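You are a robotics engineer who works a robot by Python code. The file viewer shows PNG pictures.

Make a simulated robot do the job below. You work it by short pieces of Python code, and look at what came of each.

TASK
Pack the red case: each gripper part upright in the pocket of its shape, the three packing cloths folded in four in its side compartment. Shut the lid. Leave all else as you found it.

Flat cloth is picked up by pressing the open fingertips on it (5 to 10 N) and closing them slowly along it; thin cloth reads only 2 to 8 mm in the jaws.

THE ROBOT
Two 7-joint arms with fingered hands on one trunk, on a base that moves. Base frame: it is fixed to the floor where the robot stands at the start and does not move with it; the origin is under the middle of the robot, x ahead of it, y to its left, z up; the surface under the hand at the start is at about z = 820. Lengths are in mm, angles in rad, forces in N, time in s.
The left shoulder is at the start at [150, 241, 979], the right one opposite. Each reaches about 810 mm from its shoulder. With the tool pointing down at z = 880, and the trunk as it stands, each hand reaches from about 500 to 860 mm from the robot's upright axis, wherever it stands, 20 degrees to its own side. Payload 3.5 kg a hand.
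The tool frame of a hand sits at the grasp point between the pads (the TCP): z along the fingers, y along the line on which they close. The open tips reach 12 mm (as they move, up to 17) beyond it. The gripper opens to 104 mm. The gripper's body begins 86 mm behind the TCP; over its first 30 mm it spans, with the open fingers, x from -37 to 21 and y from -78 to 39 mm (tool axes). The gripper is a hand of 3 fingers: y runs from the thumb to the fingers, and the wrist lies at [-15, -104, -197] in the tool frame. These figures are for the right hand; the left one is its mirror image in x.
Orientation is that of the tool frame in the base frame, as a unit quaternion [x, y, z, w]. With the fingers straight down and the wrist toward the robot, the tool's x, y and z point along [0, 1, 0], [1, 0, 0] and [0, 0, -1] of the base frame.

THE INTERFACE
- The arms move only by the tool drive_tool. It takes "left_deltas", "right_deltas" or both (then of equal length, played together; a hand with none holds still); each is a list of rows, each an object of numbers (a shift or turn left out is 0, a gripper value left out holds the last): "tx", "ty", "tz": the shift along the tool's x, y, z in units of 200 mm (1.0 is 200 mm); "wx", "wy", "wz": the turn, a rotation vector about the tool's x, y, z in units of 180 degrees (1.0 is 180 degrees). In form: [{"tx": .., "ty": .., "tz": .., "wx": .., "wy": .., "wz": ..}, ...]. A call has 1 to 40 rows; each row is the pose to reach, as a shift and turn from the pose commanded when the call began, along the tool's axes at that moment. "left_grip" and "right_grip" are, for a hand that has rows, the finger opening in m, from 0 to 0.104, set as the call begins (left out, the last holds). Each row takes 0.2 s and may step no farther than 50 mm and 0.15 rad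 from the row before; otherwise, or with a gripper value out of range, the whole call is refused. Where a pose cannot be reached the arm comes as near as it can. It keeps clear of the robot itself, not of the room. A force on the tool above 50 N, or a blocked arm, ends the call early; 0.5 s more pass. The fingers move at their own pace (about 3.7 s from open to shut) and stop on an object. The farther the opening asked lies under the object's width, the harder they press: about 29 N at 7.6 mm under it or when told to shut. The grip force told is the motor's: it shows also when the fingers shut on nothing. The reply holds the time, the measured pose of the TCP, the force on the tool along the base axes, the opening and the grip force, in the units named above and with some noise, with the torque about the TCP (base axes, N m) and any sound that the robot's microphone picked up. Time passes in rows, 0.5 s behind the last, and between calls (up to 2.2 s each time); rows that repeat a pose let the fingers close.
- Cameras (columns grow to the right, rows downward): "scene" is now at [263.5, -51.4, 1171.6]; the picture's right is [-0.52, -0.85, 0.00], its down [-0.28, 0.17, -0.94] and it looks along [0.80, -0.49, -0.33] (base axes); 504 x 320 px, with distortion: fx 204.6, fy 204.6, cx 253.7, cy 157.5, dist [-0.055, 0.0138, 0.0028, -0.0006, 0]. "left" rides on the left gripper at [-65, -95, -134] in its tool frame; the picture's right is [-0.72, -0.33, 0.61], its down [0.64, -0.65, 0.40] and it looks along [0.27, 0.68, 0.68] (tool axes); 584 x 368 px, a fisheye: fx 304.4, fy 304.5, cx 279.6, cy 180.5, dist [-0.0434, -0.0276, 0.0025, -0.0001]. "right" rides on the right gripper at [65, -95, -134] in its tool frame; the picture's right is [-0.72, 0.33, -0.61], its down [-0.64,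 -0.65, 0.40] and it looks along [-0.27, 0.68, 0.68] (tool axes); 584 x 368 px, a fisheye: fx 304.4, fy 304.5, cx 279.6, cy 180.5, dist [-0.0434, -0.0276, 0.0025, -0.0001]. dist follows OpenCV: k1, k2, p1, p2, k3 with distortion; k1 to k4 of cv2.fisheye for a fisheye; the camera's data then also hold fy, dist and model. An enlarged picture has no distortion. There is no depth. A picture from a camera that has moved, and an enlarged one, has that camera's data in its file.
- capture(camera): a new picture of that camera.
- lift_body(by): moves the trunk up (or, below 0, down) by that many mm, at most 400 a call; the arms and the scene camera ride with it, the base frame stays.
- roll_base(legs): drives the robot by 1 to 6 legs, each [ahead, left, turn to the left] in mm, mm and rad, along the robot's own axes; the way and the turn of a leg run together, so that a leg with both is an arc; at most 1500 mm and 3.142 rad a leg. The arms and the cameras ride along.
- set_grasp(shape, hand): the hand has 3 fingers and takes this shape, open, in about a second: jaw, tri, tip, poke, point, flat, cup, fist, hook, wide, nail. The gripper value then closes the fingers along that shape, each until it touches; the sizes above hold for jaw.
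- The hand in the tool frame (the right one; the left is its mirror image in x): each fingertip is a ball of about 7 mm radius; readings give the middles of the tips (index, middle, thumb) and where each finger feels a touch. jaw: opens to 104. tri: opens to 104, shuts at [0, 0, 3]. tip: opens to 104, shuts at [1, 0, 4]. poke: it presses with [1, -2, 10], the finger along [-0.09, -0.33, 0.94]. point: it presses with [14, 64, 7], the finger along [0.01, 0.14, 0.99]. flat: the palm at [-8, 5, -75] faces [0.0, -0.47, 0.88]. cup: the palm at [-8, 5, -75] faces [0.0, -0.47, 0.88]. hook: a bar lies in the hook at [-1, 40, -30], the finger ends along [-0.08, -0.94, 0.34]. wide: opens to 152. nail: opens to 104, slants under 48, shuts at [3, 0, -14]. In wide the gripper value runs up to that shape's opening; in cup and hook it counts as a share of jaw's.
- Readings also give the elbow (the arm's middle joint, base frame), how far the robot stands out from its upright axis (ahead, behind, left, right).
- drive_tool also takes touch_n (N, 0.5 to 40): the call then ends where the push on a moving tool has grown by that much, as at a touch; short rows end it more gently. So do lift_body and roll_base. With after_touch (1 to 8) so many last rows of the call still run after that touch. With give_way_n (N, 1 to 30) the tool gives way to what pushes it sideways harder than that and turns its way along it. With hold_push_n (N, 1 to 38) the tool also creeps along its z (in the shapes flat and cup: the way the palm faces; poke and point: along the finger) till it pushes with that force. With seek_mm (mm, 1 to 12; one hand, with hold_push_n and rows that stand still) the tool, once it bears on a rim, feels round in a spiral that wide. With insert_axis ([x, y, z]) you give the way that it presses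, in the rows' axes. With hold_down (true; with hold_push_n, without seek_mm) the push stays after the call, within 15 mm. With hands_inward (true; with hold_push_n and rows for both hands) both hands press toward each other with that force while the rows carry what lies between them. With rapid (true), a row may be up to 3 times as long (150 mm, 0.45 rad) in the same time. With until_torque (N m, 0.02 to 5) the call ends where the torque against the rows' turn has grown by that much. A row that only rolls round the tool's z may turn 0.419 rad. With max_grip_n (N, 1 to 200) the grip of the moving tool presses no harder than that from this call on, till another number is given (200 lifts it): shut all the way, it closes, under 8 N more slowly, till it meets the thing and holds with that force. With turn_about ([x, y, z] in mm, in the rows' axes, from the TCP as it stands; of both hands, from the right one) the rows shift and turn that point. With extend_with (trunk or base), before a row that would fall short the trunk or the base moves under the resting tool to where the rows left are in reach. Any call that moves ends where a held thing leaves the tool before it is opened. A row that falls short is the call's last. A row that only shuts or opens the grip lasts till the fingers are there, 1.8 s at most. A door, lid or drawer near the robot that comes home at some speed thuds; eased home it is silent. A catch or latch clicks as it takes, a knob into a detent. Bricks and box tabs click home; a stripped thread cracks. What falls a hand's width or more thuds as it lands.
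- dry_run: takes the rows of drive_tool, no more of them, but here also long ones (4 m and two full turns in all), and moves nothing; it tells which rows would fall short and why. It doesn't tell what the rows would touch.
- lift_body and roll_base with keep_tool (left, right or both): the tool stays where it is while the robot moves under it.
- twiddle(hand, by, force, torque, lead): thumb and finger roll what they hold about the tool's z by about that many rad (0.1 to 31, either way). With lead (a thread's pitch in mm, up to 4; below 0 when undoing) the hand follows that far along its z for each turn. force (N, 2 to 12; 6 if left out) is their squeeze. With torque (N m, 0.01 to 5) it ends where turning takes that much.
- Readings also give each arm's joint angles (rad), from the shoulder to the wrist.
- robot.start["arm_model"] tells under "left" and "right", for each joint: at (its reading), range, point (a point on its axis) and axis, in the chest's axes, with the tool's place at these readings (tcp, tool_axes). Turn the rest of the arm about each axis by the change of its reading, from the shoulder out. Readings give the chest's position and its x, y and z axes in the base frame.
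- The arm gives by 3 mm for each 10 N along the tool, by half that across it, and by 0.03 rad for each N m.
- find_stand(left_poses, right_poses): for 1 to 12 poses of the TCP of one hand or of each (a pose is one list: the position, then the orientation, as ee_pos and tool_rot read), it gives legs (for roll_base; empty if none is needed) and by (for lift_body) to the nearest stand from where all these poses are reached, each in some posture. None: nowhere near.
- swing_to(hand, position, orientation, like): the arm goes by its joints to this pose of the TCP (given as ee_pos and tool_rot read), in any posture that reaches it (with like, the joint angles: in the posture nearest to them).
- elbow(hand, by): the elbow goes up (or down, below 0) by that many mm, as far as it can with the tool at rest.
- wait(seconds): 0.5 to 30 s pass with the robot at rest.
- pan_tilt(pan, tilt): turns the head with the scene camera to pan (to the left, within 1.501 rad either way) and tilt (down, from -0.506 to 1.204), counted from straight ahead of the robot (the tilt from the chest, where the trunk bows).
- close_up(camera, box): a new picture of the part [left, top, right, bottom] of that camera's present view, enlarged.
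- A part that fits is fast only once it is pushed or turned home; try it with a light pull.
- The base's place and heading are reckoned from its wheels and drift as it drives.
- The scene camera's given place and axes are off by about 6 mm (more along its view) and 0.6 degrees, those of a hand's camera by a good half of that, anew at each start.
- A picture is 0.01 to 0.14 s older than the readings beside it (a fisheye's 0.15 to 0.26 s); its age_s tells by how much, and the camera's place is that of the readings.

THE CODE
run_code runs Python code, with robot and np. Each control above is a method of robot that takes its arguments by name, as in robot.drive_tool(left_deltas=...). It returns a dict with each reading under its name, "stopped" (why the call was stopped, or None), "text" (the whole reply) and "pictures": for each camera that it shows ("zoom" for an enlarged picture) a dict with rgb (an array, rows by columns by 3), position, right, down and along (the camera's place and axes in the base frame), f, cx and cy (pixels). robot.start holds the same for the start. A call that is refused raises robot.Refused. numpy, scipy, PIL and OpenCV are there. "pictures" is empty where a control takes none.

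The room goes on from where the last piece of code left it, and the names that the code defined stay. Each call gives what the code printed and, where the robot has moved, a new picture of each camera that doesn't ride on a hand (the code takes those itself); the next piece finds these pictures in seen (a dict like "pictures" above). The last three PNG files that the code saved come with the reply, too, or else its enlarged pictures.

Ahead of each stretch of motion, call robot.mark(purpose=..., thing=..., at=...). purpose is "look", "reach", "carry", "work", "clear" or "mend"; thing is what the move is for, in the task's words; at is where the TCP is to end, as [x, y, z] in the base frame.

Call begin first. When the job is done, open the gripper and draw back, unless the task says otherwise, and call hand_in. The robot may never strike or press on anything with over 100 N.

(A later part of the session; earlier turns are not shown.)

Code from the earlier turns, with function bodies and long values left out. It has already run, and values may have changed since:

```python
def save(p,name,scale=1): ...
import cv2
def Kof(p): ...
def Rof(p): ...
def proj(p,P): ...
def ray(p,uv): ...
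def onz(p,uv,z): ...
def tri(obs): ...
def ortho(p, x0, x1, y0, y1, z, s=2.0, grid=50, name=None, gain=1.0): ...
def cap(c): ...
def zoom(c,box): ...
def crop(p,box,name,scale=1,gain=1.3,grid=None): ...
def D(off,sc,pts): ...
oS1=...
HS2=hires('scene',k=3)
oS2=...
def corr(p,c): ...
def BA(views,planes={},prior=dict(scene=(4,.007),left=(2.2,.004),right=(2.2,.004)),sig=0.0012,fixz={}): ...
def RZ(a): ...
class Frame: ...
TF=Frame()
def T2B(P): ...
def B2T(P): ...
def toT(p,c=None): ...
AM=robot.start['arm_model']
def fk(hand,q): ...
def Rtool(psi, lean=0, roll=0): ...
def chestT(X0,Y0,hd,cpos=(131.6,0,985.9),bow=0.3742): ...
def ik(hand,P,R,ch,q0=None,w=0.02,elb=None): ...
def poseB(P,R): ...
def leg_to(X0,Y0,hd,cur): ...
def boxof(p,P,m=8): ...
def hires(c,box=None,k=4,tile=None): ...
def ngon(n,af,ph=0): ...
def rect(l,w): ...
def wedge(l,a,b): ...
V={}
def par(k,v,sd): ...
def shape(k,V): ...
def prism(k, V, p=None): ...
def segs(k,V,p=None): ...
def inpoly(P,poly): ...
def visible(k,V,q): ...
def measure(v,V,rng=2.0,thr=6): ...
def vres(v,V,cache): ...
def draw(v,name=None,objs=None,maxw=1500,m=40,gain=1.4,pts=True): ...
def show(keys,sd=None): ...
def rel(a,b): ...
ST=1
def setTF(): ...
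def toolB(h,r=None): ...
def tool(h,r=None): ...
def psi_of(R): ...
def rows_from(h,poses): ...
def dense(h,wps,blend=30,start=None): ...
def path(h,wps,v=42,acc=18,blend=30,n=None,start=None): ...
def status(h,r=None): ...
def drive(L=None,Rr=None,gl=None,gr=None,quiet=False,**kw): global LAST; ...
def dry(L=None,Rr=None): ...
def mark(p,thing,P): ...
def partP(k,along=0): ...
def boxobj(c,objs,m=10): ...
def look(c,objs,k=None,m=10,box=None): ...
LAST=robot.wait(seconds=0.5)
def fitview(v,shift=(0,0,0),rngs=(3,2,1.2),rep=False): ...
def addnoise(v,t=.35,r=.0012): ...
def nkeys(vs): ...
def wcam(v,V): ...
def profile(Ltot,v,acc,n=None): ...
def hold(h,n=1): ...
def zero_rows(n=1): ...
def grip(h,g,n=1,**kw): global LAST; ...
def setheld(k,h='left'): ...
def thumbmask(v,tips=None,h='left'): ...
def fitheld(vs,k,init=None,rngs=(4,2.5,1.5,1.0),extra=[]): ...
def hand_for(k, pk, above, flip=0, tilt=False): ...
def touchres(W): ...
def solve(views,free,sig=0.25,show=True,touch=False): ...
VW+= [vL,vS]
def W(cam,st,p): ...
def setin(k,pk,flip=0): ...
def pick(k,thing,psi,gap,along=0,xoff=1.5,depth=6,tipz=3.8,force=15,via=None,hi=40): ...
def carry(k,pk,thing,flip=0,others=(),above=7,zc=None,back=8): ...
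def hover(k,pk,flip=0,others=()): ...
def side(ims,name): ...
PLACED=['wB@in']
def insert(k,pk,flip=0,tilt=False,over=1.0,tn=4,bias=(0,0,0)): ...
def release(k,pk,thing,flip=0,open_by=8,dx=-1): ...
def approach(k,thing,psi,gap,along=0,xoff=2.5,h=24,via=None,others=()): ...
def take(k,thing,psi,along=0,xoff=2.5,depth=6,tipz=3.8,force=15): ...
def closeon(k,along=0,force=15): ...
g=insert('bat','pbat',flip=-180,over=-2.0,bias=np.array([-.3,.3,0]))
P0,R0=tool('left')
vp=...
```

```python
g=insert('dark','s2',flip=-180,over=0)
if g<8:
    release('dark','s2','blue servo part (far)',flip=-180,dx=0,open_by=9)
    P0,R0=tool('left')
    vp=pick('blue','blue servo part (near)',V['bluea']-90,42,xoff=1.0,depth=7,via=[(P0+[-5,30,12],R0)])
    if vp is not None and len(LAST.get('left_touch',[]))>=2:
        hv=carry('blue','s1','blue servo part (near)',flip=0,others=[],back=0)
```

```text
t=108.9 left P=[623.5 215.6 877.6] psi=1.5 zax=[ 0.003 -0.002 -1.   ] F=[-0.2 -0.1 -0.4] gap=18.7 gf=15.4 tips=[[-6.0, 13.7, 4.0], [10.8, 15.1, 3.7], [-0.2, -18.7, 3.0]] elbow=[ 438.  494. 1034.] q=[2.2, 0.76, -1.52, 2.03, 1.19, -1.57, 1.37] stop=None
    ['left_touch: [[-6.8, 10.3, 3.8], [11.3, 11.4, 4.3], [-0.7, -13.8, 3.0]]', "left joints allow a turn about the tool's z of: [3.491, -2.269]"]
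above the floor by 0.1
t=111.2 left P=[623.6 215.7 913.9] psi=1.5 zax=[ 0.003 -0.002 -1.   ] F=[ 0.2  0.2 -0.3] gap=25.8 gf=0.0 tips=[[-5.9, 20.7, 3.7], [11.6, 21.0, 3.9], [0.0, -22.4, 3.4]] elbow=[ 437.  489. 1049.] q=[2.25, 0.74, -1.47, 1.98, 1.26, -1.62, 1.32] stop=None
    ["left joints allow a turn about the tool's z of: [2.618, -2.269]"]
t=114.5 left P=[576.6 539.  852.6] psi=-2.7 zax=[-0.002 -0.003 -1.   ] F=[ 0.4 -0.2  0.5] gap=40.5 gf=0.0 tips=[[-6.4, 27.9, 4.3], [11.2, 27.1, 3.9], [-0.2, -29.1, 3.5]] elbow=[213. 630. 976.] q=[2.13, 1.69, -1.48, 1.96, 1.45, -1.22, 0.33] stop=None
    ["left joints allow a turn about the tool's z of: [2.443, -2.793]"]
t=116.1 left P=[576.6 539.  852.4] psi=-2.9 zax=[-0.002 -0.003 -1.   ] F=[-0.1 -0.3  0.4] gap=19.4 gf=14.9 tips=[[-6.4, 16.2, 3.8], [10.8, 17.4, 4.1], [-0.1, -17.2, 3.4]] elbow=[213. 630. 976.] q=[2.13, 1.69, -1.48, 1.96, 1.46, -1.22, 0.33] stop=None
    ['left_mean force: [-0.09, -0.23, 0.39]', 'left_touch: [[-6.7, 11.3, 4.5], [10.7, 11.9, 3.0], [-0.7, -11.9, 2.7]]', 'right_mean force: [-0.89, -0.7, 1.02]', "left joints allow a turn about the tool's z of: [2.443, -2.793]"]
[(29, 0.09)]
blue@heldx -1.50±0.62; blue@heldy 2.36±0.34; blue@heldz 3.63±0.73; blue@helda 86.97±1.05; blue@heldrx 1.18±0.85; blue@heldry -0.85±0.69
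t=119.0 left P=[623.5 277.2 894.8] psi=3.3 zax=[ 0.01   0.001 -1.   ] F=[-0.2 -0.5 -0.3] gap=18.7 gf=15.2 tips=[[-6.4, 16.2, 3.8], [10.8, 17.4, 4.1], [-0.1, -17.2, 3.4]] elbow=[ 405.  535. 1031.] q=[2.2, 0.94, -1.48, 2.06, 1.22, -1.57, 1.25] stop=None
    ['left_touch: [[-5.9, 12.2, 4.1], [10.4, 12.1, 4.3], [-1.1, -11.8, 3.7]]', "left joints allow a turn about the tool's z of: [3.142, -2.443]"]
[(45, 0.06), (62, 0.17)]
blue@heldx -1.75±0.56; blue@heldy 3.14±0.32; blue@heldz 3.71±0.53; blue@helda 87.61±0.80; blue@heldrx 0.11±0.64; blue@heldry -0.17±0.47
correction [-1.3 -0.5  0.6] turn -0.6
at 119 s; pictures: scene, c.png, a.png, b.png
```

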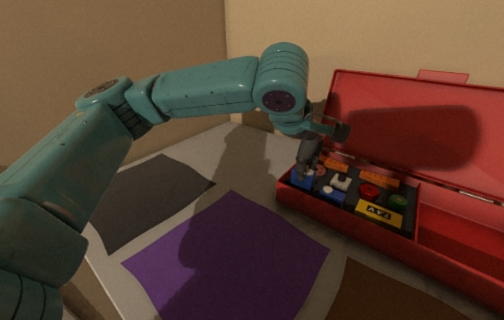

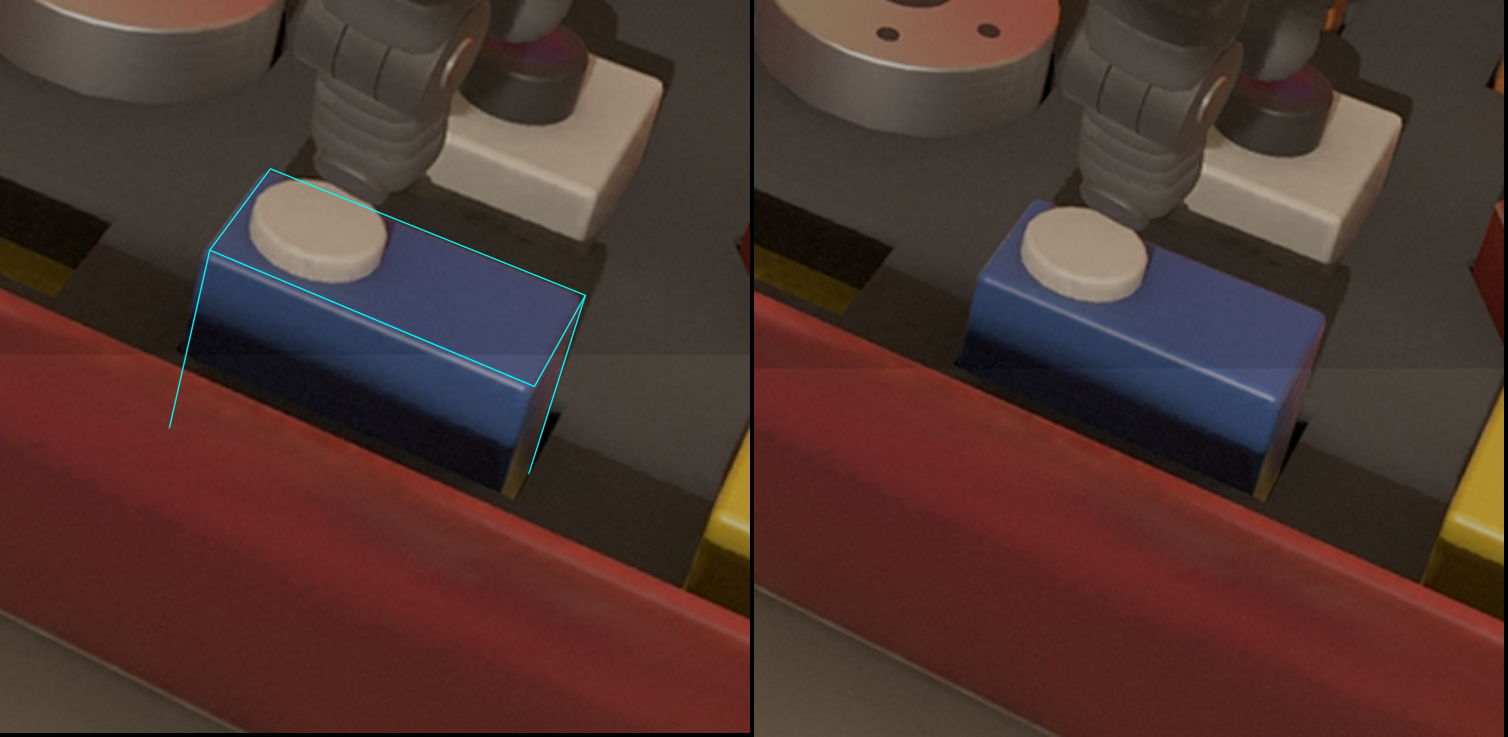

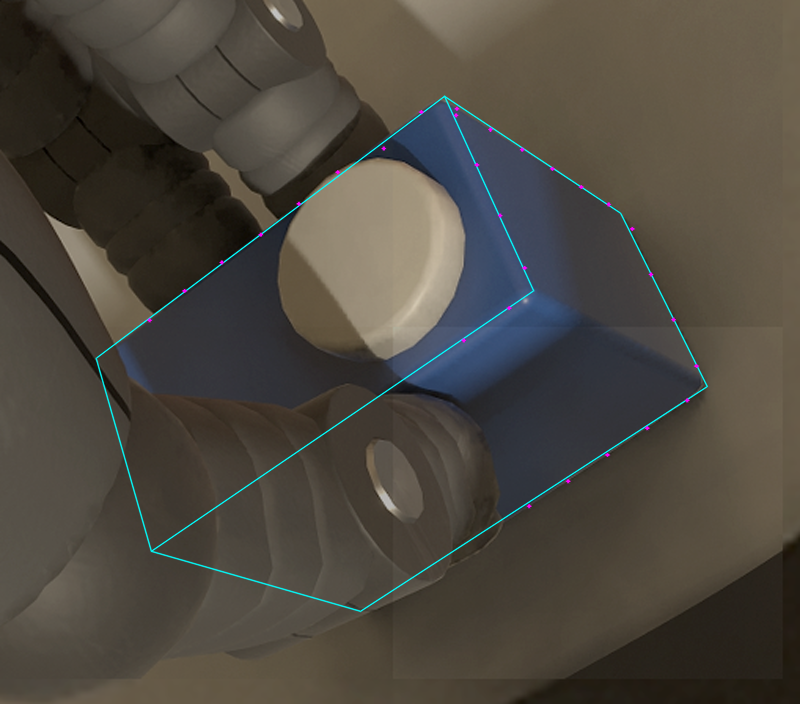

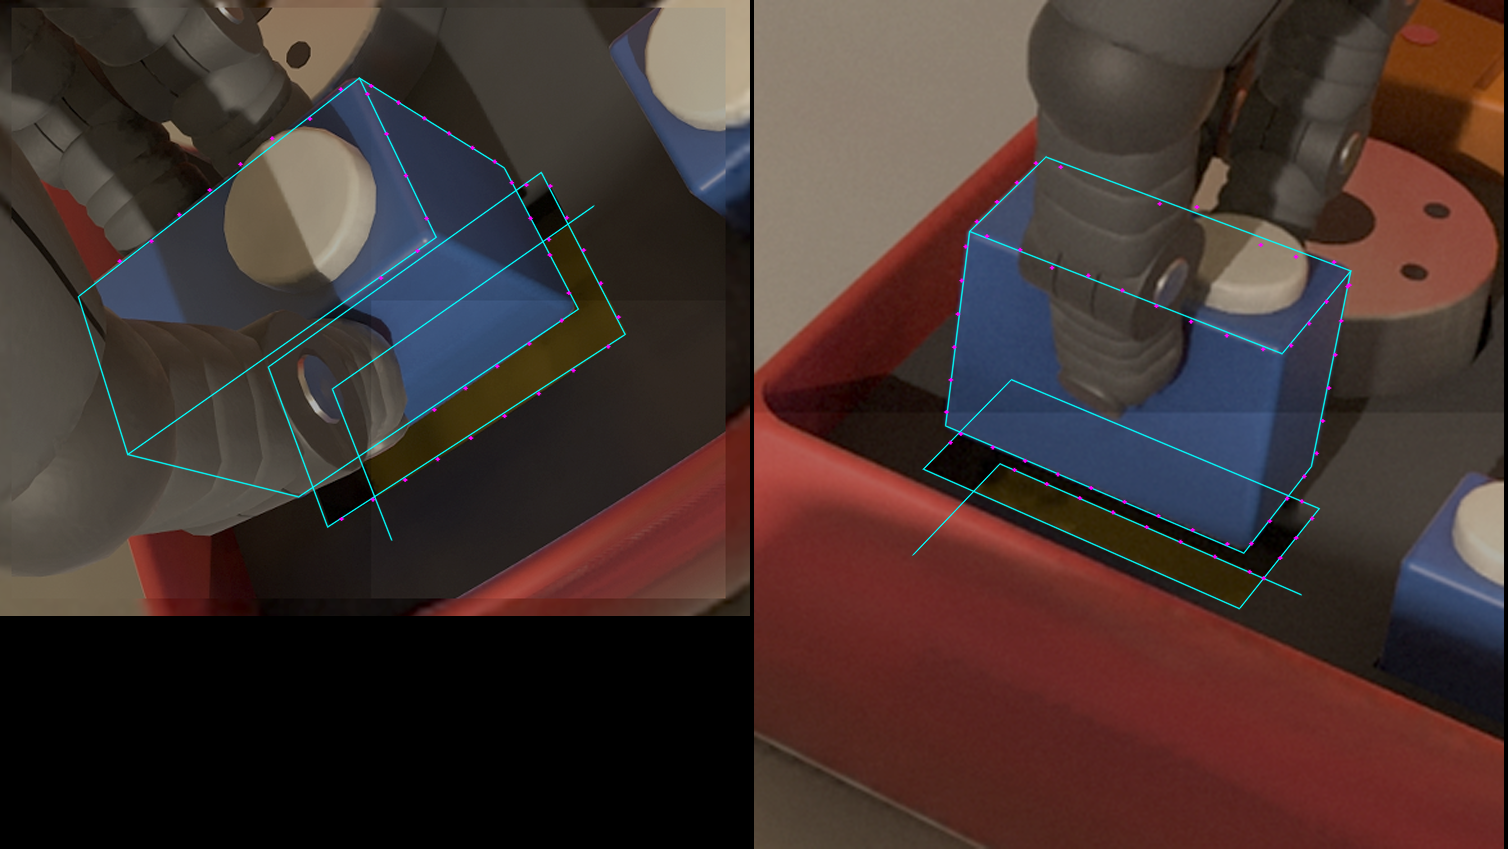

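```python
g=insert('blue','s1',flip=0,over=-1.5)
if g<8:
    release('blue','s1','blue servo part (near)',flip=0,dx=0,open_by=9)
    vs=look('scene',PLACED,m=10); draw(vs,'a.png',m=40)
print(LAST['chest position'],LAST['chest axes'],LAST['trunk travel left (down, up)'])
```

```text
t=120.7 left P=[622.1 277.5 875.2] psi=2.9 zax=[-0.003  0.002 -1.   ] F=[ 0.3 -0.1 -0.1] gap=18.7 gf=15.2 tips=[[-6.4, 16.2, 3.8], [10.8, 17.4, 4.1], [-0.1, -17.2, 3.4]] elbow=[ 404.  538. 1022.] q=[2.16, 0.95, -1.49, 2.08, 1.19, -1.54, 1.26] stop=None
    ['left_touch: [[-6.1, 10.7, 4.6], [10.6, 11.6, 3.7], [-0.2, -11.8, 2.8]]', "left joints allow a turn about the tool's z of: [3.491, -2.269]"]
above the floor by 2.5
t=122.9 left P=[621.3 276.8 911.1] psi=2.9 zax=[-0.003  0.002 -1.   ] F=[ 0.  -0.3 -0.5] gap=25.5 gf=0.0 tips=[[-6.5, 21.4, 4.0], [11.3, 21.3, 4.0], [1.0, -21.8, 3.1]] elbow=[ 407.  533. 1036.] q=[2.22, 0.92, -1.44, 2.04, 1.26, -1.6, 1.22] stop=None
    ["left joints allow a turn about the tool's z of: [2.793, -2.443]"]
[173.7, 26.8, 984.9] [[0.8205, -0.4384, -0.3668], [0.4713, 0.882, 0.0], [0.3235, -0.1729, 0.9303]] [-77.0, 677.0]
at 123 s; pictures: scene, c.png, a.png
```

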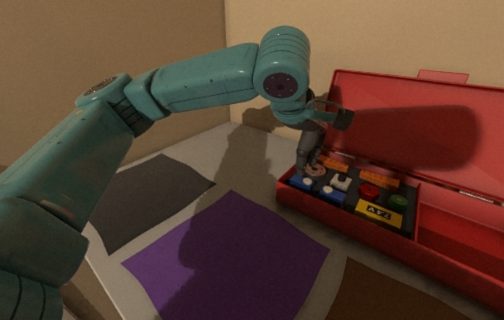

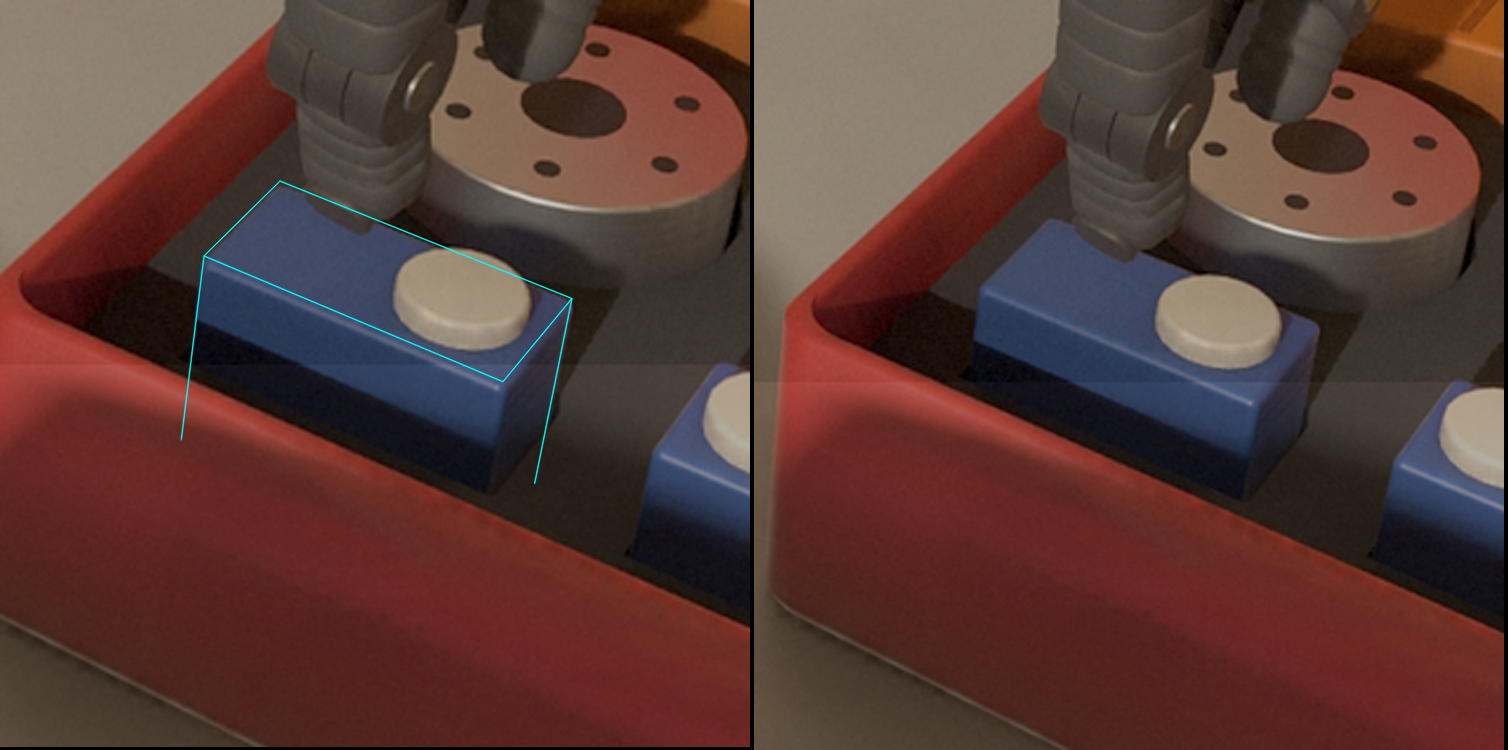

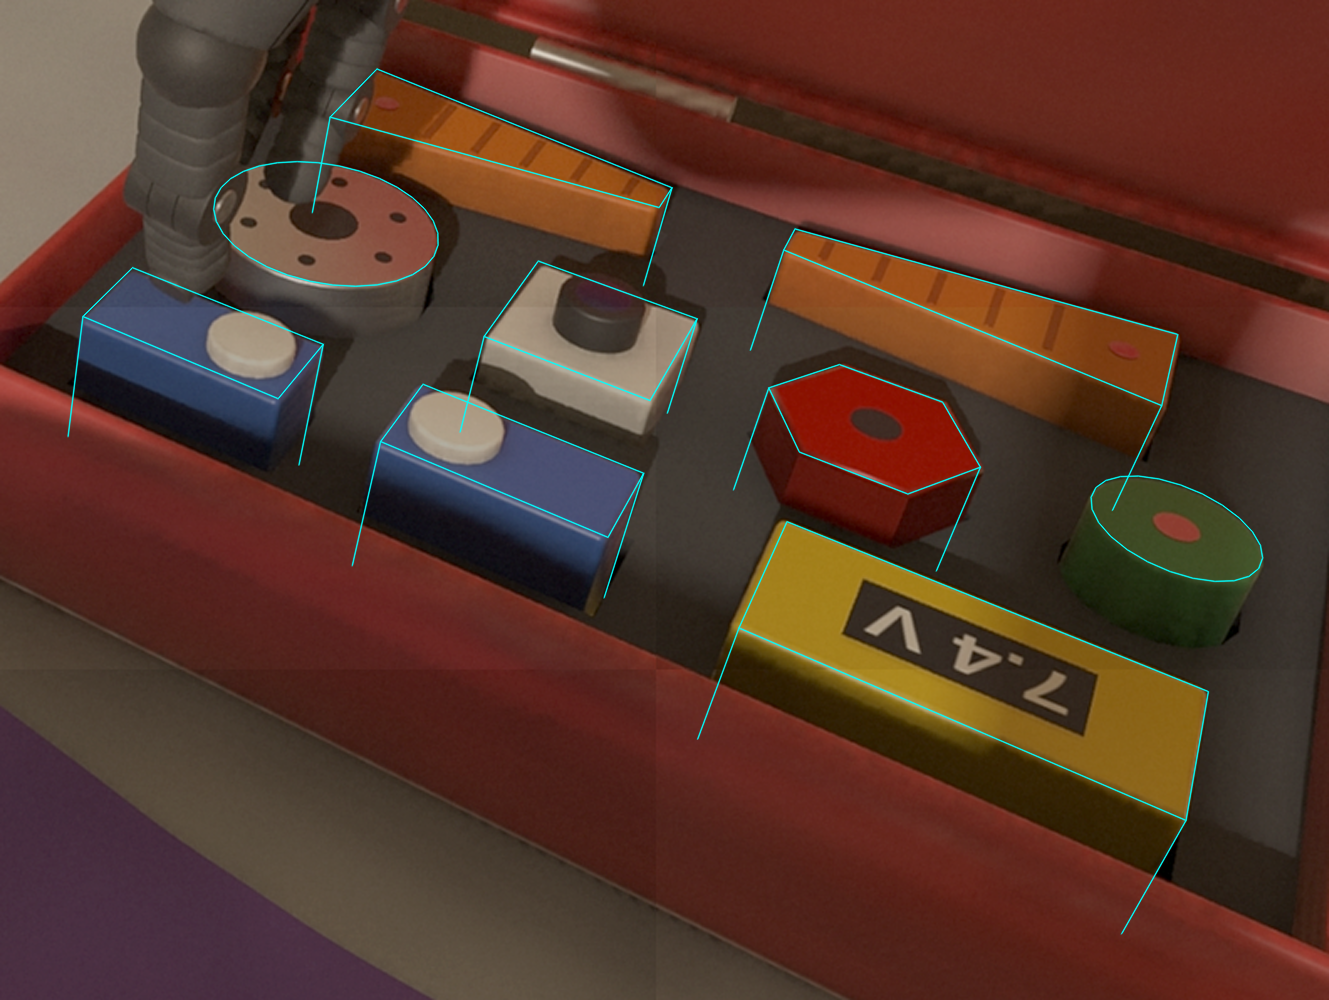

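```python
wS1=wcam(VW[2],V); wS2=wcam(dict(cam='scene',st=0,p=HS2),V)
a=D([0,600],1,dict(grFL=(121,76),grFR=(456,291),puFL=(520,309),puFR=(1077,715),puBR=(1471,136),brFL=(1229,790),tFL=(40,102)))
a.update({k:oS1[k] for k in('grBR','puBL','brBL')}); a['grBL']=D([550,150],1.7,dict(x=(86,460)))['x']
for k,uv in a.items(): print(k,onz(wS1,uv,824)[0].round(0))
for k in('brBR','brFR'): print(k,onz(wS2,oS2[k],824)[0].round(0))
print('tFR',onz(wS2,(997,727),823.5).round(0))
x,y,hd=LAST['robot x, y, heading']; print('robot',B2T([x,y,0]).round(0),np.degrees(hd-TF.th))
def fs(L,Rr):
    a={}
    if L: a['left_poses']=[poseB(P,R) for P,R in L]
    if Rr: a['right_poses']=[poseB(P,R) for P,R in Rr]
    return robot.find_stand(**a)['text'].replace('\n','  ')
R_=Rtool(0)
for Yc in(24,310):
    L=[((417,Yc+112,835),R_),((430,Yc+112,985),R_),((535,Yc+112,845),R_)]
    Rr=[((417,Yc-112,835),R_),((430,Yc-112,985),R_),((535,Yc-112,845),R_)]
    print(Yc,fs(L,Rr))
    print('  + compartment',fs(L,Rr+[((610,-15,1010),R_),((735,-15,860),R_)]))
    print('  + second pinch',fs(L,Rr+[((475,Yc,838),Rtool(90)),((475,Yc,1000),Rtool(90)),((610,-15,1010),R_),((735,-15,860),R_)]))
```

```text
grFL [288. 716. 824.]
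grFR [290. 466. 824.]
puFL [296. 438. 824.]
puFR [285. 189. 824.]
puBR [536. 176. 824.]
brFL [289. 145. 824.]
tFL [262. 729. 824.]
grBR [541. 466. 824.]
puBL [548. 425. 824.]
brBL [541. 149. 824.]
grBL [539. 716. 824.]
brBR [ 547. -100.  824.]
brFR [ 297. -103.  824.]
tFR [[ 268. -126.  824.]]
robot [ 20. 102.   0.] -5.240935510042788
24 legs: [[-75.0, 0.0, 0.0]]  by: 0.0
  + compartment legs: [[75.0, 225.0, 0.0]]  by: 200.0
  + second pinch legs: [[75.0, 225.0, 0.0]]  by: 200.0
310 legs: [[0.0, 0.0, 0.262]]  by: 100.0
  + compartment legs: [[0.0, 0.0, 0.262]]  by: 100.0
  + second pinch legs: [[0.0, 0.0, 0.262]]  by: 100.0
at 123 s; pictures: scene
```

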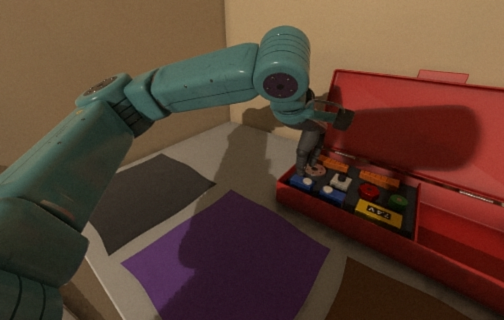

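```python
mark('reach','brown packing cloth',(417,136,835))
LAST=robot.lift_body(by=130,keep_tool='both'); status('left'); status('right')
print(B2T(LAST['chest position']).round(0),LAST['chest axes'],LAST['trunk travel left (down, up)'],LAST['stands out'])
LAST=robot.pan_tilt(pan=0.12,tilt=1.0)
print(LAST['head pan, tilt'])
p=cap('scene'); print(B2T(p['position']).round(0)); save(p,'a.png',2)
```

```text
t=125.5 left P=[622.2 276.9 909.7] psi=2.9 zax=[-0.006  0.001 -1.   ] F=[ 0.2 -0.5  0. ] gap=25.5 gf=0.1 tips=[[-6.5, 21.4, 4.0], [11.3, 21.3, 4.0], [1.0, -21.8, 3.1]] elbow=[ 371.  524. 1124.] q=[1.87, 0.87, -1.68, 1.9, 1.0, -1.29, 1.28] stop=None
t=125.5 right P=[ 468.  -247.4 1167.7] psi=-5.3 zax=[-0.003 -0.    -1.   ] F=[-0.3 -0.1  0.3] gap=103.7 gf=0.1 tips=[[6.3, 57.8, 2.2], [-11.3, 59.4, 4.3], [0.2, -59.1, 2.2]] elbow=[ 193. -413. 1210.] q=[2.46, 1.1, -1.48, 1.89, -1.52, 1.68, -2.36] stop=None
[  96.   95. 1112.] [[0.8614, -0.4603, -0.2147], [0.4713, 0.882, 0.0], [0.1893, -0.1012, 0.9767]] [-207.0, 547.0] [640.0, 240.0, 520.0, 560.0]
[0.12, 0.998]
[ 200.   94. 1246.]
at 127 s; pictures: scene, a.png
```

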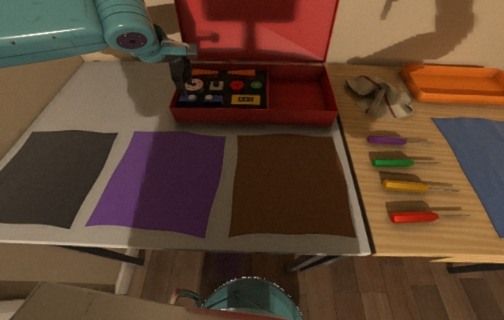

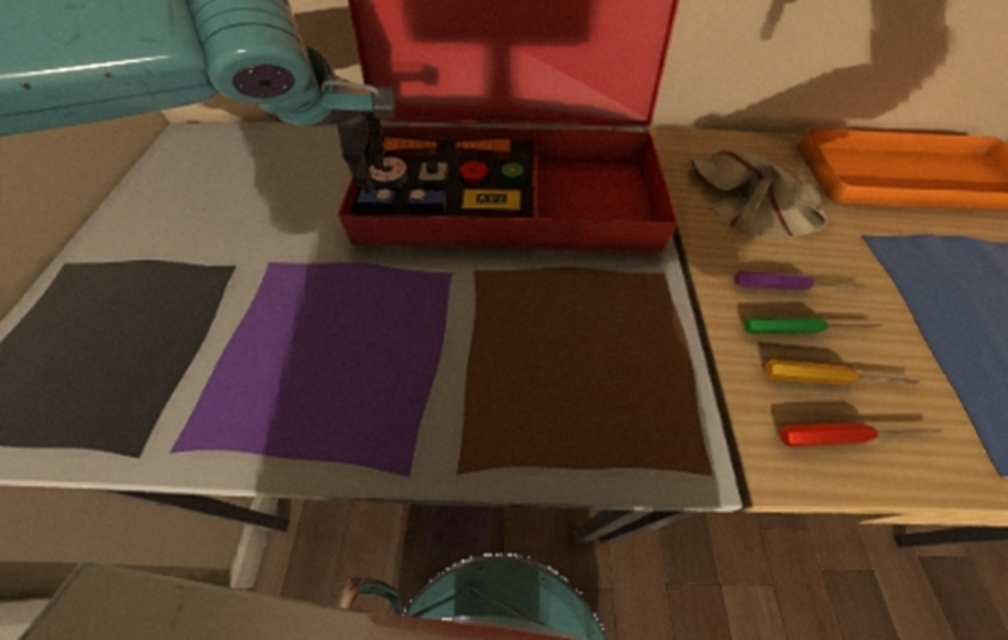

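```python
def scene(box=None,k=3):
    p=hires('scene',box,k=k); return wcam(dict(cam='scene',st=ST,p=p),V)
def sbox(x0,x1,y0,y1,z0=824,z1=824,m=6):
    q=wcam(dict(cam='scene',st=ST,p=cap('scene')),V)
    U=proj(q,np.array([[x,y,z] for x in(x0,x1) for y in(y0,y1) for z in(z0,z1)],float)); U=U[U[:,0]>-1e3]
    return [U[:,0].min()-m,U[:,1].min()-m,U[:,0].max()+m,U[:,1].max()+m]
C0=scene([0,50,400,260],k=4)
ortho(C0,240,800,-160,760,824,s=1.6,grid=50,name='a.png',gain=1.6)
def dry2(L=None,Rr=None):
    a={}
    if L is not None: a['left_deltas']=rows_from('left',L)
    if Rr is not None: a['right_deltas']=rows_from('right',Rr)
    t=robot.dry_run(**a)['text']; return '  |  '.join(l for l in t.split('\n') if 'fingertips at' not in l)
for Yc in(24,308):
    L=[((470,Yc+112,950),R_),((417,Yc+112,835),R_),((417,Yc+112,985),R_),((535,Yc+112,845),R_)]
    Rr=[((470,Yc-112,950),R_),((417,Yc-112,835),R_),((417,Yc-112,985),R_),((535,Yc-112,845),R_)]
    print(Yc,dry2(L,Rr))
print(dry2(None,[((475,24,900),Rtool(80)),((475,24,838),Rtool(90)),((475,24,1000),Rtool(90)),((610,-15,1020),R_),((735,-15,860),R_)]))
```

```text
24 right hand would fall short: row 3 (row 3: joint 4 at its end (1 is at the shoulder); short by 138.0 mm and 0.0 rad; another posture of the arm reaches the last pose; with extend_with the robot looks for a place from which the rows are in reach)
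308 left hand would fall short: row 2, 3 (row 2: joint 4 at its end (1 is at the shoulder); short by 82.0 mm and 0.0 rad; another posture of the arm reaches the last pose; with extend_with the robot looks for a place from which the rows are in reach)
right hand would fall short: row 1, 2, 3, 4 (row 1: joint 7 at its end (1 is at the shoulder); short by 96.0 mm and 0.384 rad; another posture of the arm reaches the last pose; with extend_with the robot looks for a place from which the rows are in reach)
at 127 s; pictures: scene, a.png
```

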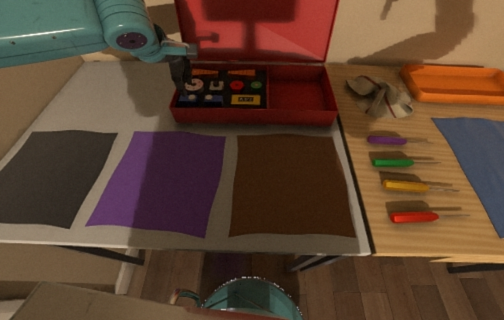

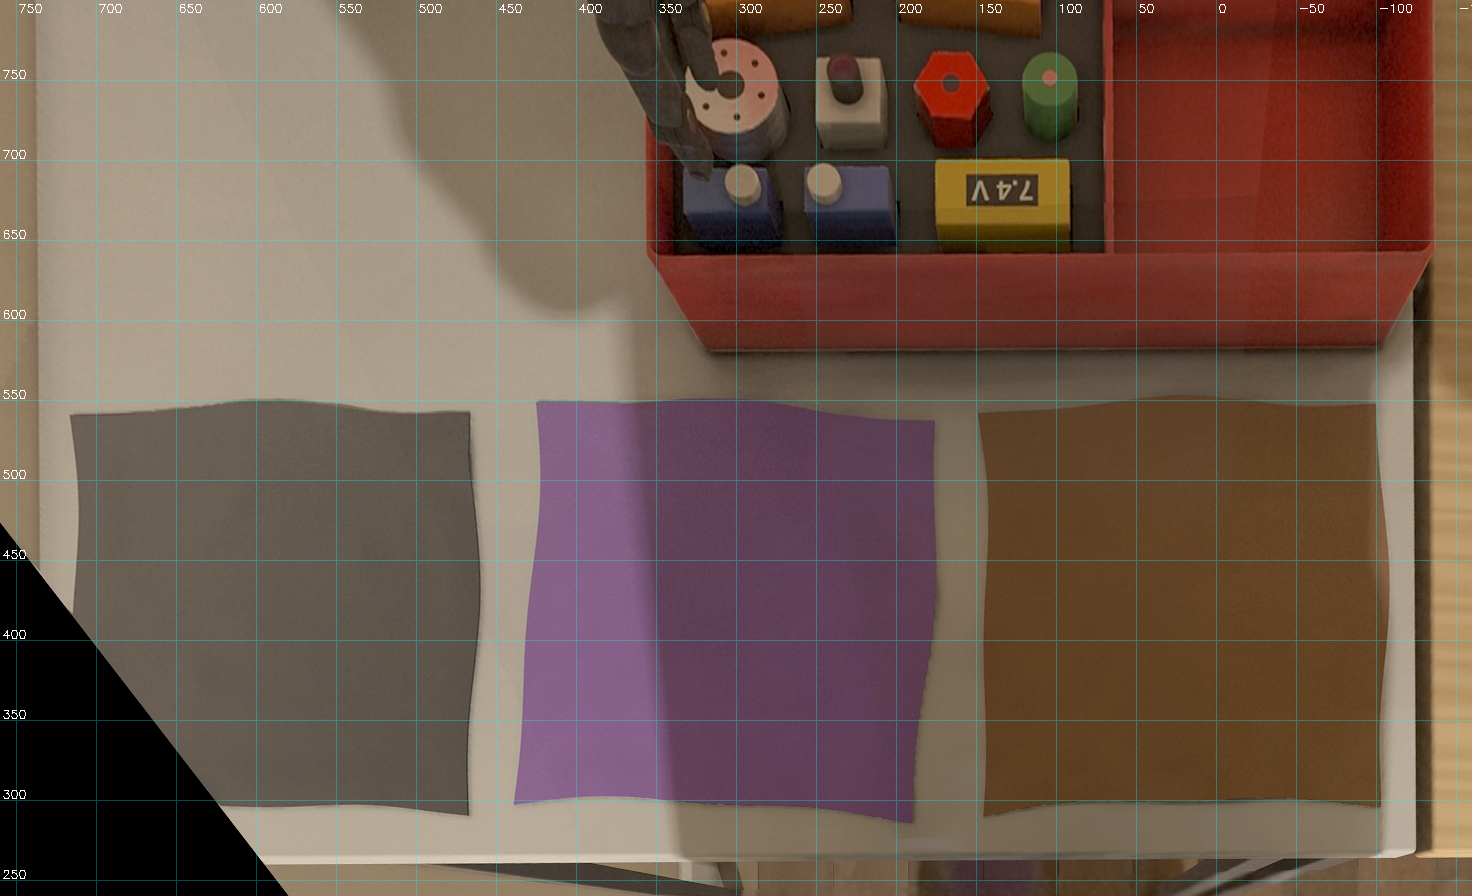

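```python
for q4 in(0.05,.3,.6,1,1.5,2,2.3,2.4,2.51):
    q=np.array(AM['left']['at']); q[3]=q4; _,_,pts,_=fk('left',q); print(q4,round(np.linalg.norm(pts[5]-pts[1])),end='; ')
print()
def chest_now():
    return B2T(LAST['chest position']),RZ(-TF.th)@np.array(LAST['chest axes']).T
c,Rc=chest_now(); bow=np.arcsin(-Rc[2,0]); x,y,hd=LAST['robot x, y, heading']; b=B2T([x,y,0]); cp=RZ(-(hd-TF.th))@(c-b); print(cp,bow)
qL=LAST['left_joint angles']; qR=LAST['right_joint angles']
def test(st,items,cp=cp,bow=bow):
    ch=chestT(*st,cpos=cp,bow=bow); print(st)
    for nm,h,P,R in items:
        q,e,pts=ik(h,np.array(P,float),R,ch,q0=qL if h=='left' else qR)
        print('   ',nm,h,round(e,1),q.round(2),'elbow',pts[3].round(0),'d',round(np.linalg.norm(pts[5]-pts[1])))
items=[('br1','right',(420,-92,835),R_),('br1','left',(420,130,835),R_),('pu1','left',(420,415,835),R_),('pu1','right',(420,195,835),R_),
 ('br2','right',(482,24,838),Rtool(-90)),('pu2','right',(482,305,838),Rtool(-90)),('br2+','right',(482,24,838),Rtool(90)),('pu2+','right',(482,305,838),Rtool(90)),('br2L','left',(482,24,838),Rtool(-90)),('pu2L','left',(482,305,838),Rtool(-90)),
 ('comp','right',(735,-15,860),R_),('comp hi','right',(745,-15,985),R_),('drag','left',(420,490,835),Rtool(0))]
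for st in[(20,102,-5.2),(-20,102,0),(-30,70,0)]: test(st,items)
```

```text
0.05 581; 0.3 582; 0.6 571; 1 537; 1.5 464; 2 362; 2.3 290; 2.4 265; 2.51 236; 
[ 7.60529416e+01 -8.51924196e-03  1.11260000e+03] 0.21607750377477244
(20, 102, -5.2)
    br1 right 1.7 [ 2.11  0.73 -2.27  2.49 -2.5   1.24 -1.22] elbow [ 308. -352. 1166.] d 240
    br1 left 0.0 [ 1.63  0.41 -1.76  2.38  0.72 -1.82  2.03] elbow [ 428.  400. 1058.] d 270
    pu1 left 17.4 [ 1.09  1.73 -1.28  2.49  0.73 -0.9   1.19] elbow [ 154.  635. 1128.] d 240
    pu1 right 0.0 [ 1.73 -0.2  -1.78  1.82 -2.27  1.64 -1.16] elbow [ 389.  -85. 1085.] d 402
    br2 right 0.0 [ 1.86 -0.06 -1.9   1.47 -1.56  1.89 -0.16] elbow [ 396. -128. 1121.] d 469
    pu2 right 117.0 [ 1.62 -0.38 -1.57  1.17 -1.87  1.78 -0.17] elbow [ 371.  -32. 1065.] d 515
    br2+ right 24.0 [ 2.27  0.28 -2.55  1.82 -2.84 -0.32 -1.87] elbow [ 358. -238. 1225.] d 402
    pu2+ right 41.8 [ 1.92 -0.27 -1.99  1.35 -1.57  0.47 -2.98] elbow [ 384.  -65. 1134.] d 489
    br2L left 0.0 [ 1.56  0.4  -1.53  1.73  1.48 -0.92 -0.2 ] elbow [ 426.  399. 1045.] d 421
    pu2L left 0.0 [ 1.46  1.21 -1.42  1.94  1.91 -1.02 -0.92] elbow [ 288.  593. 1070.] d 375
    comp right 0.0 [ 1.76  0.1  -1.73  0.85 -1.95  0.94 -2.3 ] elbow [ 395. -176. 1095.] d 552
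    comp hi right 0.0 [ 1.95  0.04 -1.66  0.7  -1.77  1.11 -2.49] elbow [ 392. -157. 1156.] d 564
    drag left 0.0 [ 1.67  1.95 -1.82  2.42  0.85 -0.81  0.83] elbow [  78.  630. 1111.] d 260
(-20, 102, 0)
    br1 right 0.0 [ 1.68  1.   -1.79  2.44 -2.5   1.39 -1.56] elbow [ 261. -377. 1083.] d 254
    br1 left 0.0 [ 1.67  0.35 -1.74  2.18  0.74 -1.65  1.87] elbow [ 366.  418. 1069.] d 320
    pu1 left 0.0 [ 1.72  1.45 -1.83  2.39  0.72 -1.05  1.2 ] elbow [ 140.  638. 1097.] d 267
    pu1 right 0.0 [ 1.73 -0.07 -1.77  1.8  -2.28  1.61 -1.21] elbow [ 374.  -89. 1085.] d 406
    br2 right 0.0 [ 1.83  0.05 -1.88  1.41 -1.62  1.91 -0.23] elbow [ 378. -125. 1113.] d 479
    pu2 right 100.8 [ 1.64 -0.38 -1.57  1.   -1.89  1.8  -0.25] elbow [ 342.    0. 1070.] d 536
    br2+ right 52.4 [ 2.3   0.4  -2.55  1.98 -1.77  0.05 -2.98] elbow [ 335. -242. 1226.] d 367
    pu2+ right 47.9 [ 1.93 -0.17 -2.03  1.34 -1.57  0.44 -2.98] elbow [ 367.  -62. 1137.] d 490
    br2L left 0.0 [ 1.5   0.2  -1.41  1.41  1.55 -1.03 -0.46] elbow [ 366.  376. 1028.] d 478
    pu2L left 0.0 [ 1.39  0.93 -1.25  1.67  1.86 -1.19 -0.97] elbow [ 266.  567. 1038.] d 433
    comp right 0.0 [ 1.74  0.12 -1.72  0.65 -1.87  0.91 -2.45] elbow [ 378. -146. 1091.] d 568
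    comp hi right 0.0 [ 1.93  0.   -1.64  0.39 -1.72  1.08 -2.69] elbow [ 374. -110. 1149.] d 580
    drag left 0.0 [ 1.73  1.64 -1.82  2.26  0.88 -0.86  0.88] elbow [  83.  645. 1101.] d 300
(-30, 70, 0)
    br1 right 0.0 [ 1.67  0.86 -1.77  2.38 -2.48  1.45 -1.51] elbow [ 281. -381. 1078.] d 269
    br1 left 0.0 [ 1.67  0.47 -1.75  2.22  0.72 -1.6   1.81] elbow [ 345.  421. 1071.] d 309
    pu1 left 0.0 [ 1.73  1.51 -1.82  2.31  0.79 -0.96  1.06] elbow [ 112.  610. 1099.] d 287
    pu1 right 0.0 [ 1.74 -0.17 -1.78  1.64 -2.25  1.56 -1.24] elbow [ 357.  -91. 1090.] d 437
    br2 right 0.0 [ 1.81 -0.07 -1.87  1.24 -1.63  1.92 -0.29] elbow [ 365. -122. 1107.] d 506
    pu2 right 123.1 [ 1.65 -0.38 -1.57  1.   -1.9   1.72 -0.25] elbow [ 332.  -32. 1071.] d 537
    br2+ right 51.5 [ 2.29  0.29 -2.55  1.91 -1.69  0.   -2.98] elbow [ 334. -242. 1229.] d 383
    pu2+ right 55.7 [ 1.9  -0.26 -2.02  1.22 -1.57  0.44 -2.98] elbow [ 350.  -69. 1127.] d 509
    br2L left 0.0 [ 1.49  0.28 -1.38  1.44  1.58 -1.06 -0.52] elbow [ 352.  367. 1027.] d 474
    pu2L left 0.0 [ 1.37  0.95 -1.22  1.58  1.89 -1.24 -1.07] elbow [ 250.  541. 1038.] d 449
    comp right 1.2 [ 1.64 -0.16 -0.97  0.2  -2.45  0.93 -2.73] elbow [ 358.  -98. 1082.] d 583
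    comp hi right 9.5 [ 1.85 -0.16 -0.93  0.2  -2.4   1.1  -2.78] elbow [ 358.  -99. 1144.] d 583
    drag left 0.0 [ 1.74  1.66 -1.81  2.16  0.99 -0.8   0.73] elbow [  67.  613. 1102.] d 326
at 127 s; pictures: none, as the robot has not moved
```

```python
def cur_stand():
    x,y,hd=LAST['robot x, y, heading']; b=B2T([x,y,0]); return b[0],b[1],np.degrees(hd-TF.th)
def emu(st,poses):
    a=cur_stand(); Ra=RZ(np.radians(a[2]-st[2]))
    return [(Ra@(np.array(P,float)-[st[0],st[1],0])+[a[0],a[1],0],Ra@R) for P,R in poses]
for st in[(-15,90,0),(-25,85,0)]:
  for Yc in(22,305):
    L=[((480,Yc+112,950),R_),((420,Yc+112,835),R_),((450,Yc+112,915),R_),((540,Yc+112,975),R_),((420,Yc+112,845),R_)]
    Rr=[((P[0],P[1]-224,P[2]),R) for P,R in L]
    print(st,Yc,dry2(emu(st,L),emu(st,Rr)))
  print(dry2(None,emu(st,[((610,-15,1020),R_),((745,-15,985),R_),((730,-15,860),R_)])))
qRf=np.array(qR)+[0,0,0,0,np.pi,0,np.pi]; qRf[5]*=-1; qR0=qR; qR=qRf
test((-15,90,0),[i for i in items if i[1]=='right' and i[0] not in('br2','pu2')]+[('hover','right',(470,-120,960),R_)])
```

```text
(-15, 90, 0) 22 every row is in reach
(-15, 90, 0) 305 every row is in reach
every row is in reach
(-25, 85, 0) 22 every row is in reach
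(-25, 85, 0) 305 every row is in reach
right hand would fall short: row 2 (row 2: the arm is stretched; short by 6.0 mm and 0.0 rad; another posture of the arm reaches the last pose; with extend_with the robot looks for a place from which the rows are in reach)
(-15, 90, 0)
    br1 right 0.0 [ 1.67  0.95 -1.79  2.45  0.63 -1.43  1.62] elbow [ 276. -380. 1080.] d 251
    pu1 right 0.0 [ 1.73 -0.12 -1.78  1.77  0.87 -1.61  1.94] elbow [ 376.  -88. 1086.] d 413
    br2+ right 0.0 [ 1.55  0.64 -1.48  1.69  1.74 -0.99 -0.64] elbow [ 333. -307. 1049.] d 429
    pu2+ right 0.0 [ 1.58 -0.27 -1.5   0.88  1.64 -0.96 -0.53] elbow [ 357.  -41. 1051.] d 550
    comp right 0.0 [ 1.75  0.11 -1.73  0.69  1.25 -0.92  0.74] elbow [ 383. -156. 1092.] d 565
    comp hi right 0.0 [ 1.94  0.01 -1.65  0.47  1.41 -1.09  0.52] elbow [ 380. -126. 1151.] d 578
    hover right 0.0 [ 2.04  1.02 -1.67  2.3   1.13 -1.4   1.33] elbow [ 257. -393. 1151.] d 290
at 127 s; pictures: scene
```

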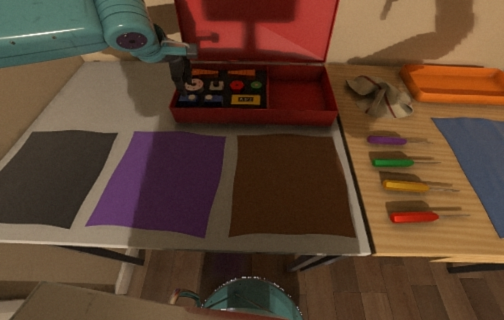

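```python
mark('reach','brown packing cloth',(420,130,835))
leg=leg_to(-15,90,0,LAST['robot x, y, heading']); print(leg)
LAST=robot.roll_base(legs=[leg]); status('left'); status('right'); print(cur_stand())
ch=chest_now(); q0=np.array(LAST['right_joint angles'])
for P,R in[((470,-110,960),R_),((450,-92,900),R_),((480,0,900),Rtool(60))]:
    q1,e,_=ik('right',np.array(P,float),R,ch,q0=qRf); tr=np.array([ch[1]@fk('right',q0+(q1-q0)*s)[0]+ch[0] for s in np.linspace(0,1,9)])
    d=(tr[-1]-tr[0]);d/=np.linalg.norm(d); dev=np.linalg.norm(np.cross(tr-tr[0],d),axis=1)
    print(q0,q1.round(2),dev.round(0)); print(tr.round(0).tolist())
```

```text
[-34.05944388305837, -13.917396090660079, 0.09147158053493498]
t=128.3 left P=[569.3 318.8 910.4] psi=8.0 zax=[-0.006  0.001 -1.   ] F=[ 0.1 -0.6 -0.4] gap=25.5 gf=0.0 tips=[[-6.5, 21.4, 4.0], [11.3, 21.3, 4.0], [1.0, -21.8, 3.1]] elbow=[ 297.  543. 1124.] q=[1.87, 0.87, -1.68, 1.9, 1.0, -1.29, 1.28] stop=None
t=128.3 right P=[ 462.8 -216.9 1168. ] psi=-0.2 zax=[ 0.  0. -1.] F=[ 0.2 -0.4  1.1] gap=103.7 gf=0.1 tips=[[6.3, 57.8, 2.2], [-11.3, 59.4, 4.3], [0.2, -59.1, 2.2]] elbow=[ 204. -406. 1210.] q=[2.46, 1.1, -1.48, 1.89, -1.52, 1.68, -2.36] stop=None
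(np.float64(-21.578089215843022), np.float64(90.73334524507031), np.float64(0.14486776418694924))
[ 2.457  1.105 -1.477  1.887 -1.524  1.679 -2.356] [ 2.04  0.99 -1.66  2.3   1.12 -1.41  1.36] [  0. 120. 226. 281. 280. 246. 191. 109.   0.]
[[463.0, -217.0, 1167.0], [448.0, -87.0, 1174.0], [425.0, 2.0, 1228.0], [435.0, 33.0, 1293.0], [488.0, 19.0, 1317.0], [550.0, -13.0, 1272.0], [577.0, -46.0, 1171.0], [548.0, -76.0, 1054.0], [470.0, -110.0, 960.0]]
[ 2.457  1.105 -1.477  1.887 -1.524  1.679 -2.356] [ 1.87  0.94 -1.71  2.38  0.91 -1.42  1.51] [  0. 117. 219. 273. 274. 242. 189. 108.   0.]
[[463.0, -217.0, 1167.0], [452.0, -86.0, 1163.0], [431.0, 6.0, 1202.0], [442.0, 44.0, 1252.0], [490.0, 39.0, 1263.0], [544.0, 14.0, 1210.0], [563.0, -16.0, 1107.0], [529.0, -50.0, 991.0], [450.0, -92.0, 900.0]]
[ 2.457  1.105 -1.477  1.887 -1.524  1.679 -2.356] [ 1.8   0.8  -1.63  1.99  1.45 -0.89  0.19] [  0.  95. 195. 263. 282. 263. 213. 125.   0.]
[[463.0, -217.0, 1167.0], [442.0, -93.0, 1159.0], [416.0, -1.0, 1199.0], [428.0, 43.0, 1259.0], [489.0, 49.0, 1287.0], [567.0, 34.0, 1245.0], [609.0, 18.0, 1136.0], [580.0, 8.0, 1002.0], [480.0, 0.0, 900.0]]
at 128 s; pictures: scene
```

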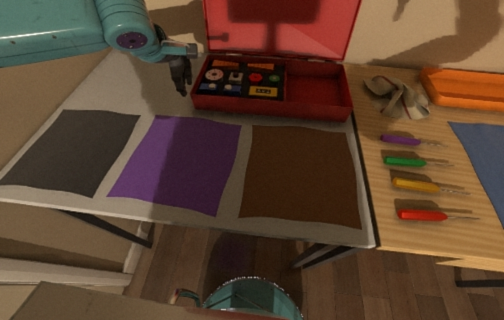

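```python
def clothmask(im,name):
    hsv=cv2.cvtColor(im,cv2.COLOR_RGB2HSV).astype(int); h,s,v=hsv[...,0],hsv[...,1],hsv[...,2]
    if name=='brown': return (h>6)&(h<20)&(s>95)
    if name=='purple': return ((h>125)&(h<172)&(s>35))
def corners(q,name,x0,x1,y0,y1,z=824.5,s=2):
    im=ortho(q,x0,x1,y0,y1,z,s=s,grid=0,gain=1.6); m=clothmask(im,name).astype(np.uint8)
    m=cv2.morphologyEx(m,cv2.MORPH_OPEN,np.ones((3,3),np.uint8))
    c=max(cv2.findContours(m,cv2.RETR_EXTERNAL,cv2.CHAIN_APPROX_NONE)[0],key=cv2.contourArea)[:,0]
    P=np.c_[x1-(c[:,1]+.5)/s,y1-(c[:,0]+.5)/s]
    out={k:P[np.argmax(P@d)] for k,d in dict(FL=(-1,1),FR=(-1,-1),BL=(1,1),BR=(1,-1)).items()}
    print({k:v.round(0).tolist() for k,v in out.items()},'area',round(cv2.contourArea(c)/s/s)); return out,P
C1=scene(sbox(270,580,-130,460),k=4)
cb,Pb=corners(C1,'brown',275,570,-118,165)
ortho(C1,250,600,-160,470,824.5,s=2,grid=50,name='a.png',gain=1.6)
def two(wl,wr,v=42,acc=16,blend=30):
    n=max(len(path('left',wl,v,acc,blend)),len(path('right',wr,v,acc,blend)))
    return path('left',wl,v,acc,blend,n=n),path('right',wr,v,acc,blend,n=n)
def pinch_pts(cn,P,inset=17,shift=2):
    ml=(cn['FL']+cn['BL'])/2; mr=(cn['FR']+cn['BR'])/2; u=(ml-mr)/np.linalg.norm(ml-mr); f=np.array([u[1],-u[0]]); c=(ml+mr)/2
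    near=P[abs((P-c)@f)<30]; t=(near-c)@u; tl=np.median(t[t>0]); tr=np.median(t[t<0])
    return c+u*(tl-inset)+f*shift,c+u*(tr+inset)+f*shift,np.degrees(np.arctan2(f[1],f[0]))
pl,pr,ps=pinch_pts(cb,Pb); print(pl,pr,ps)
Rf=Rtool(ps); Pl0,_=tool('left'); Pr0,_=tool('right')
L,Rr=two([((520,290,920),Rf),(np.r_[pl+[10,10],890],Rf),(np.r_[pl,860],Rf),(np.r_[pl,837.5],Rf)],[(np.r_[pr+[25,-20],930],Rf),(np.r_[pr,870],Rf),(np.r_[pr,837.5],Rf)])
print(len(L),dry2(L,Rr))
```

```text
{'FL': [289.0, 145.0], 'FR': [296.0, -103.0], 'BL': [541.0, 149.0], 'BR': [547.0, -99.0]} area 61848
[417.48965249 127.82617544] [422.99095159 -90.68542508] 1.4421872761874068
12 every row is in reach
at 128 s; pictures: scene, a.png
```

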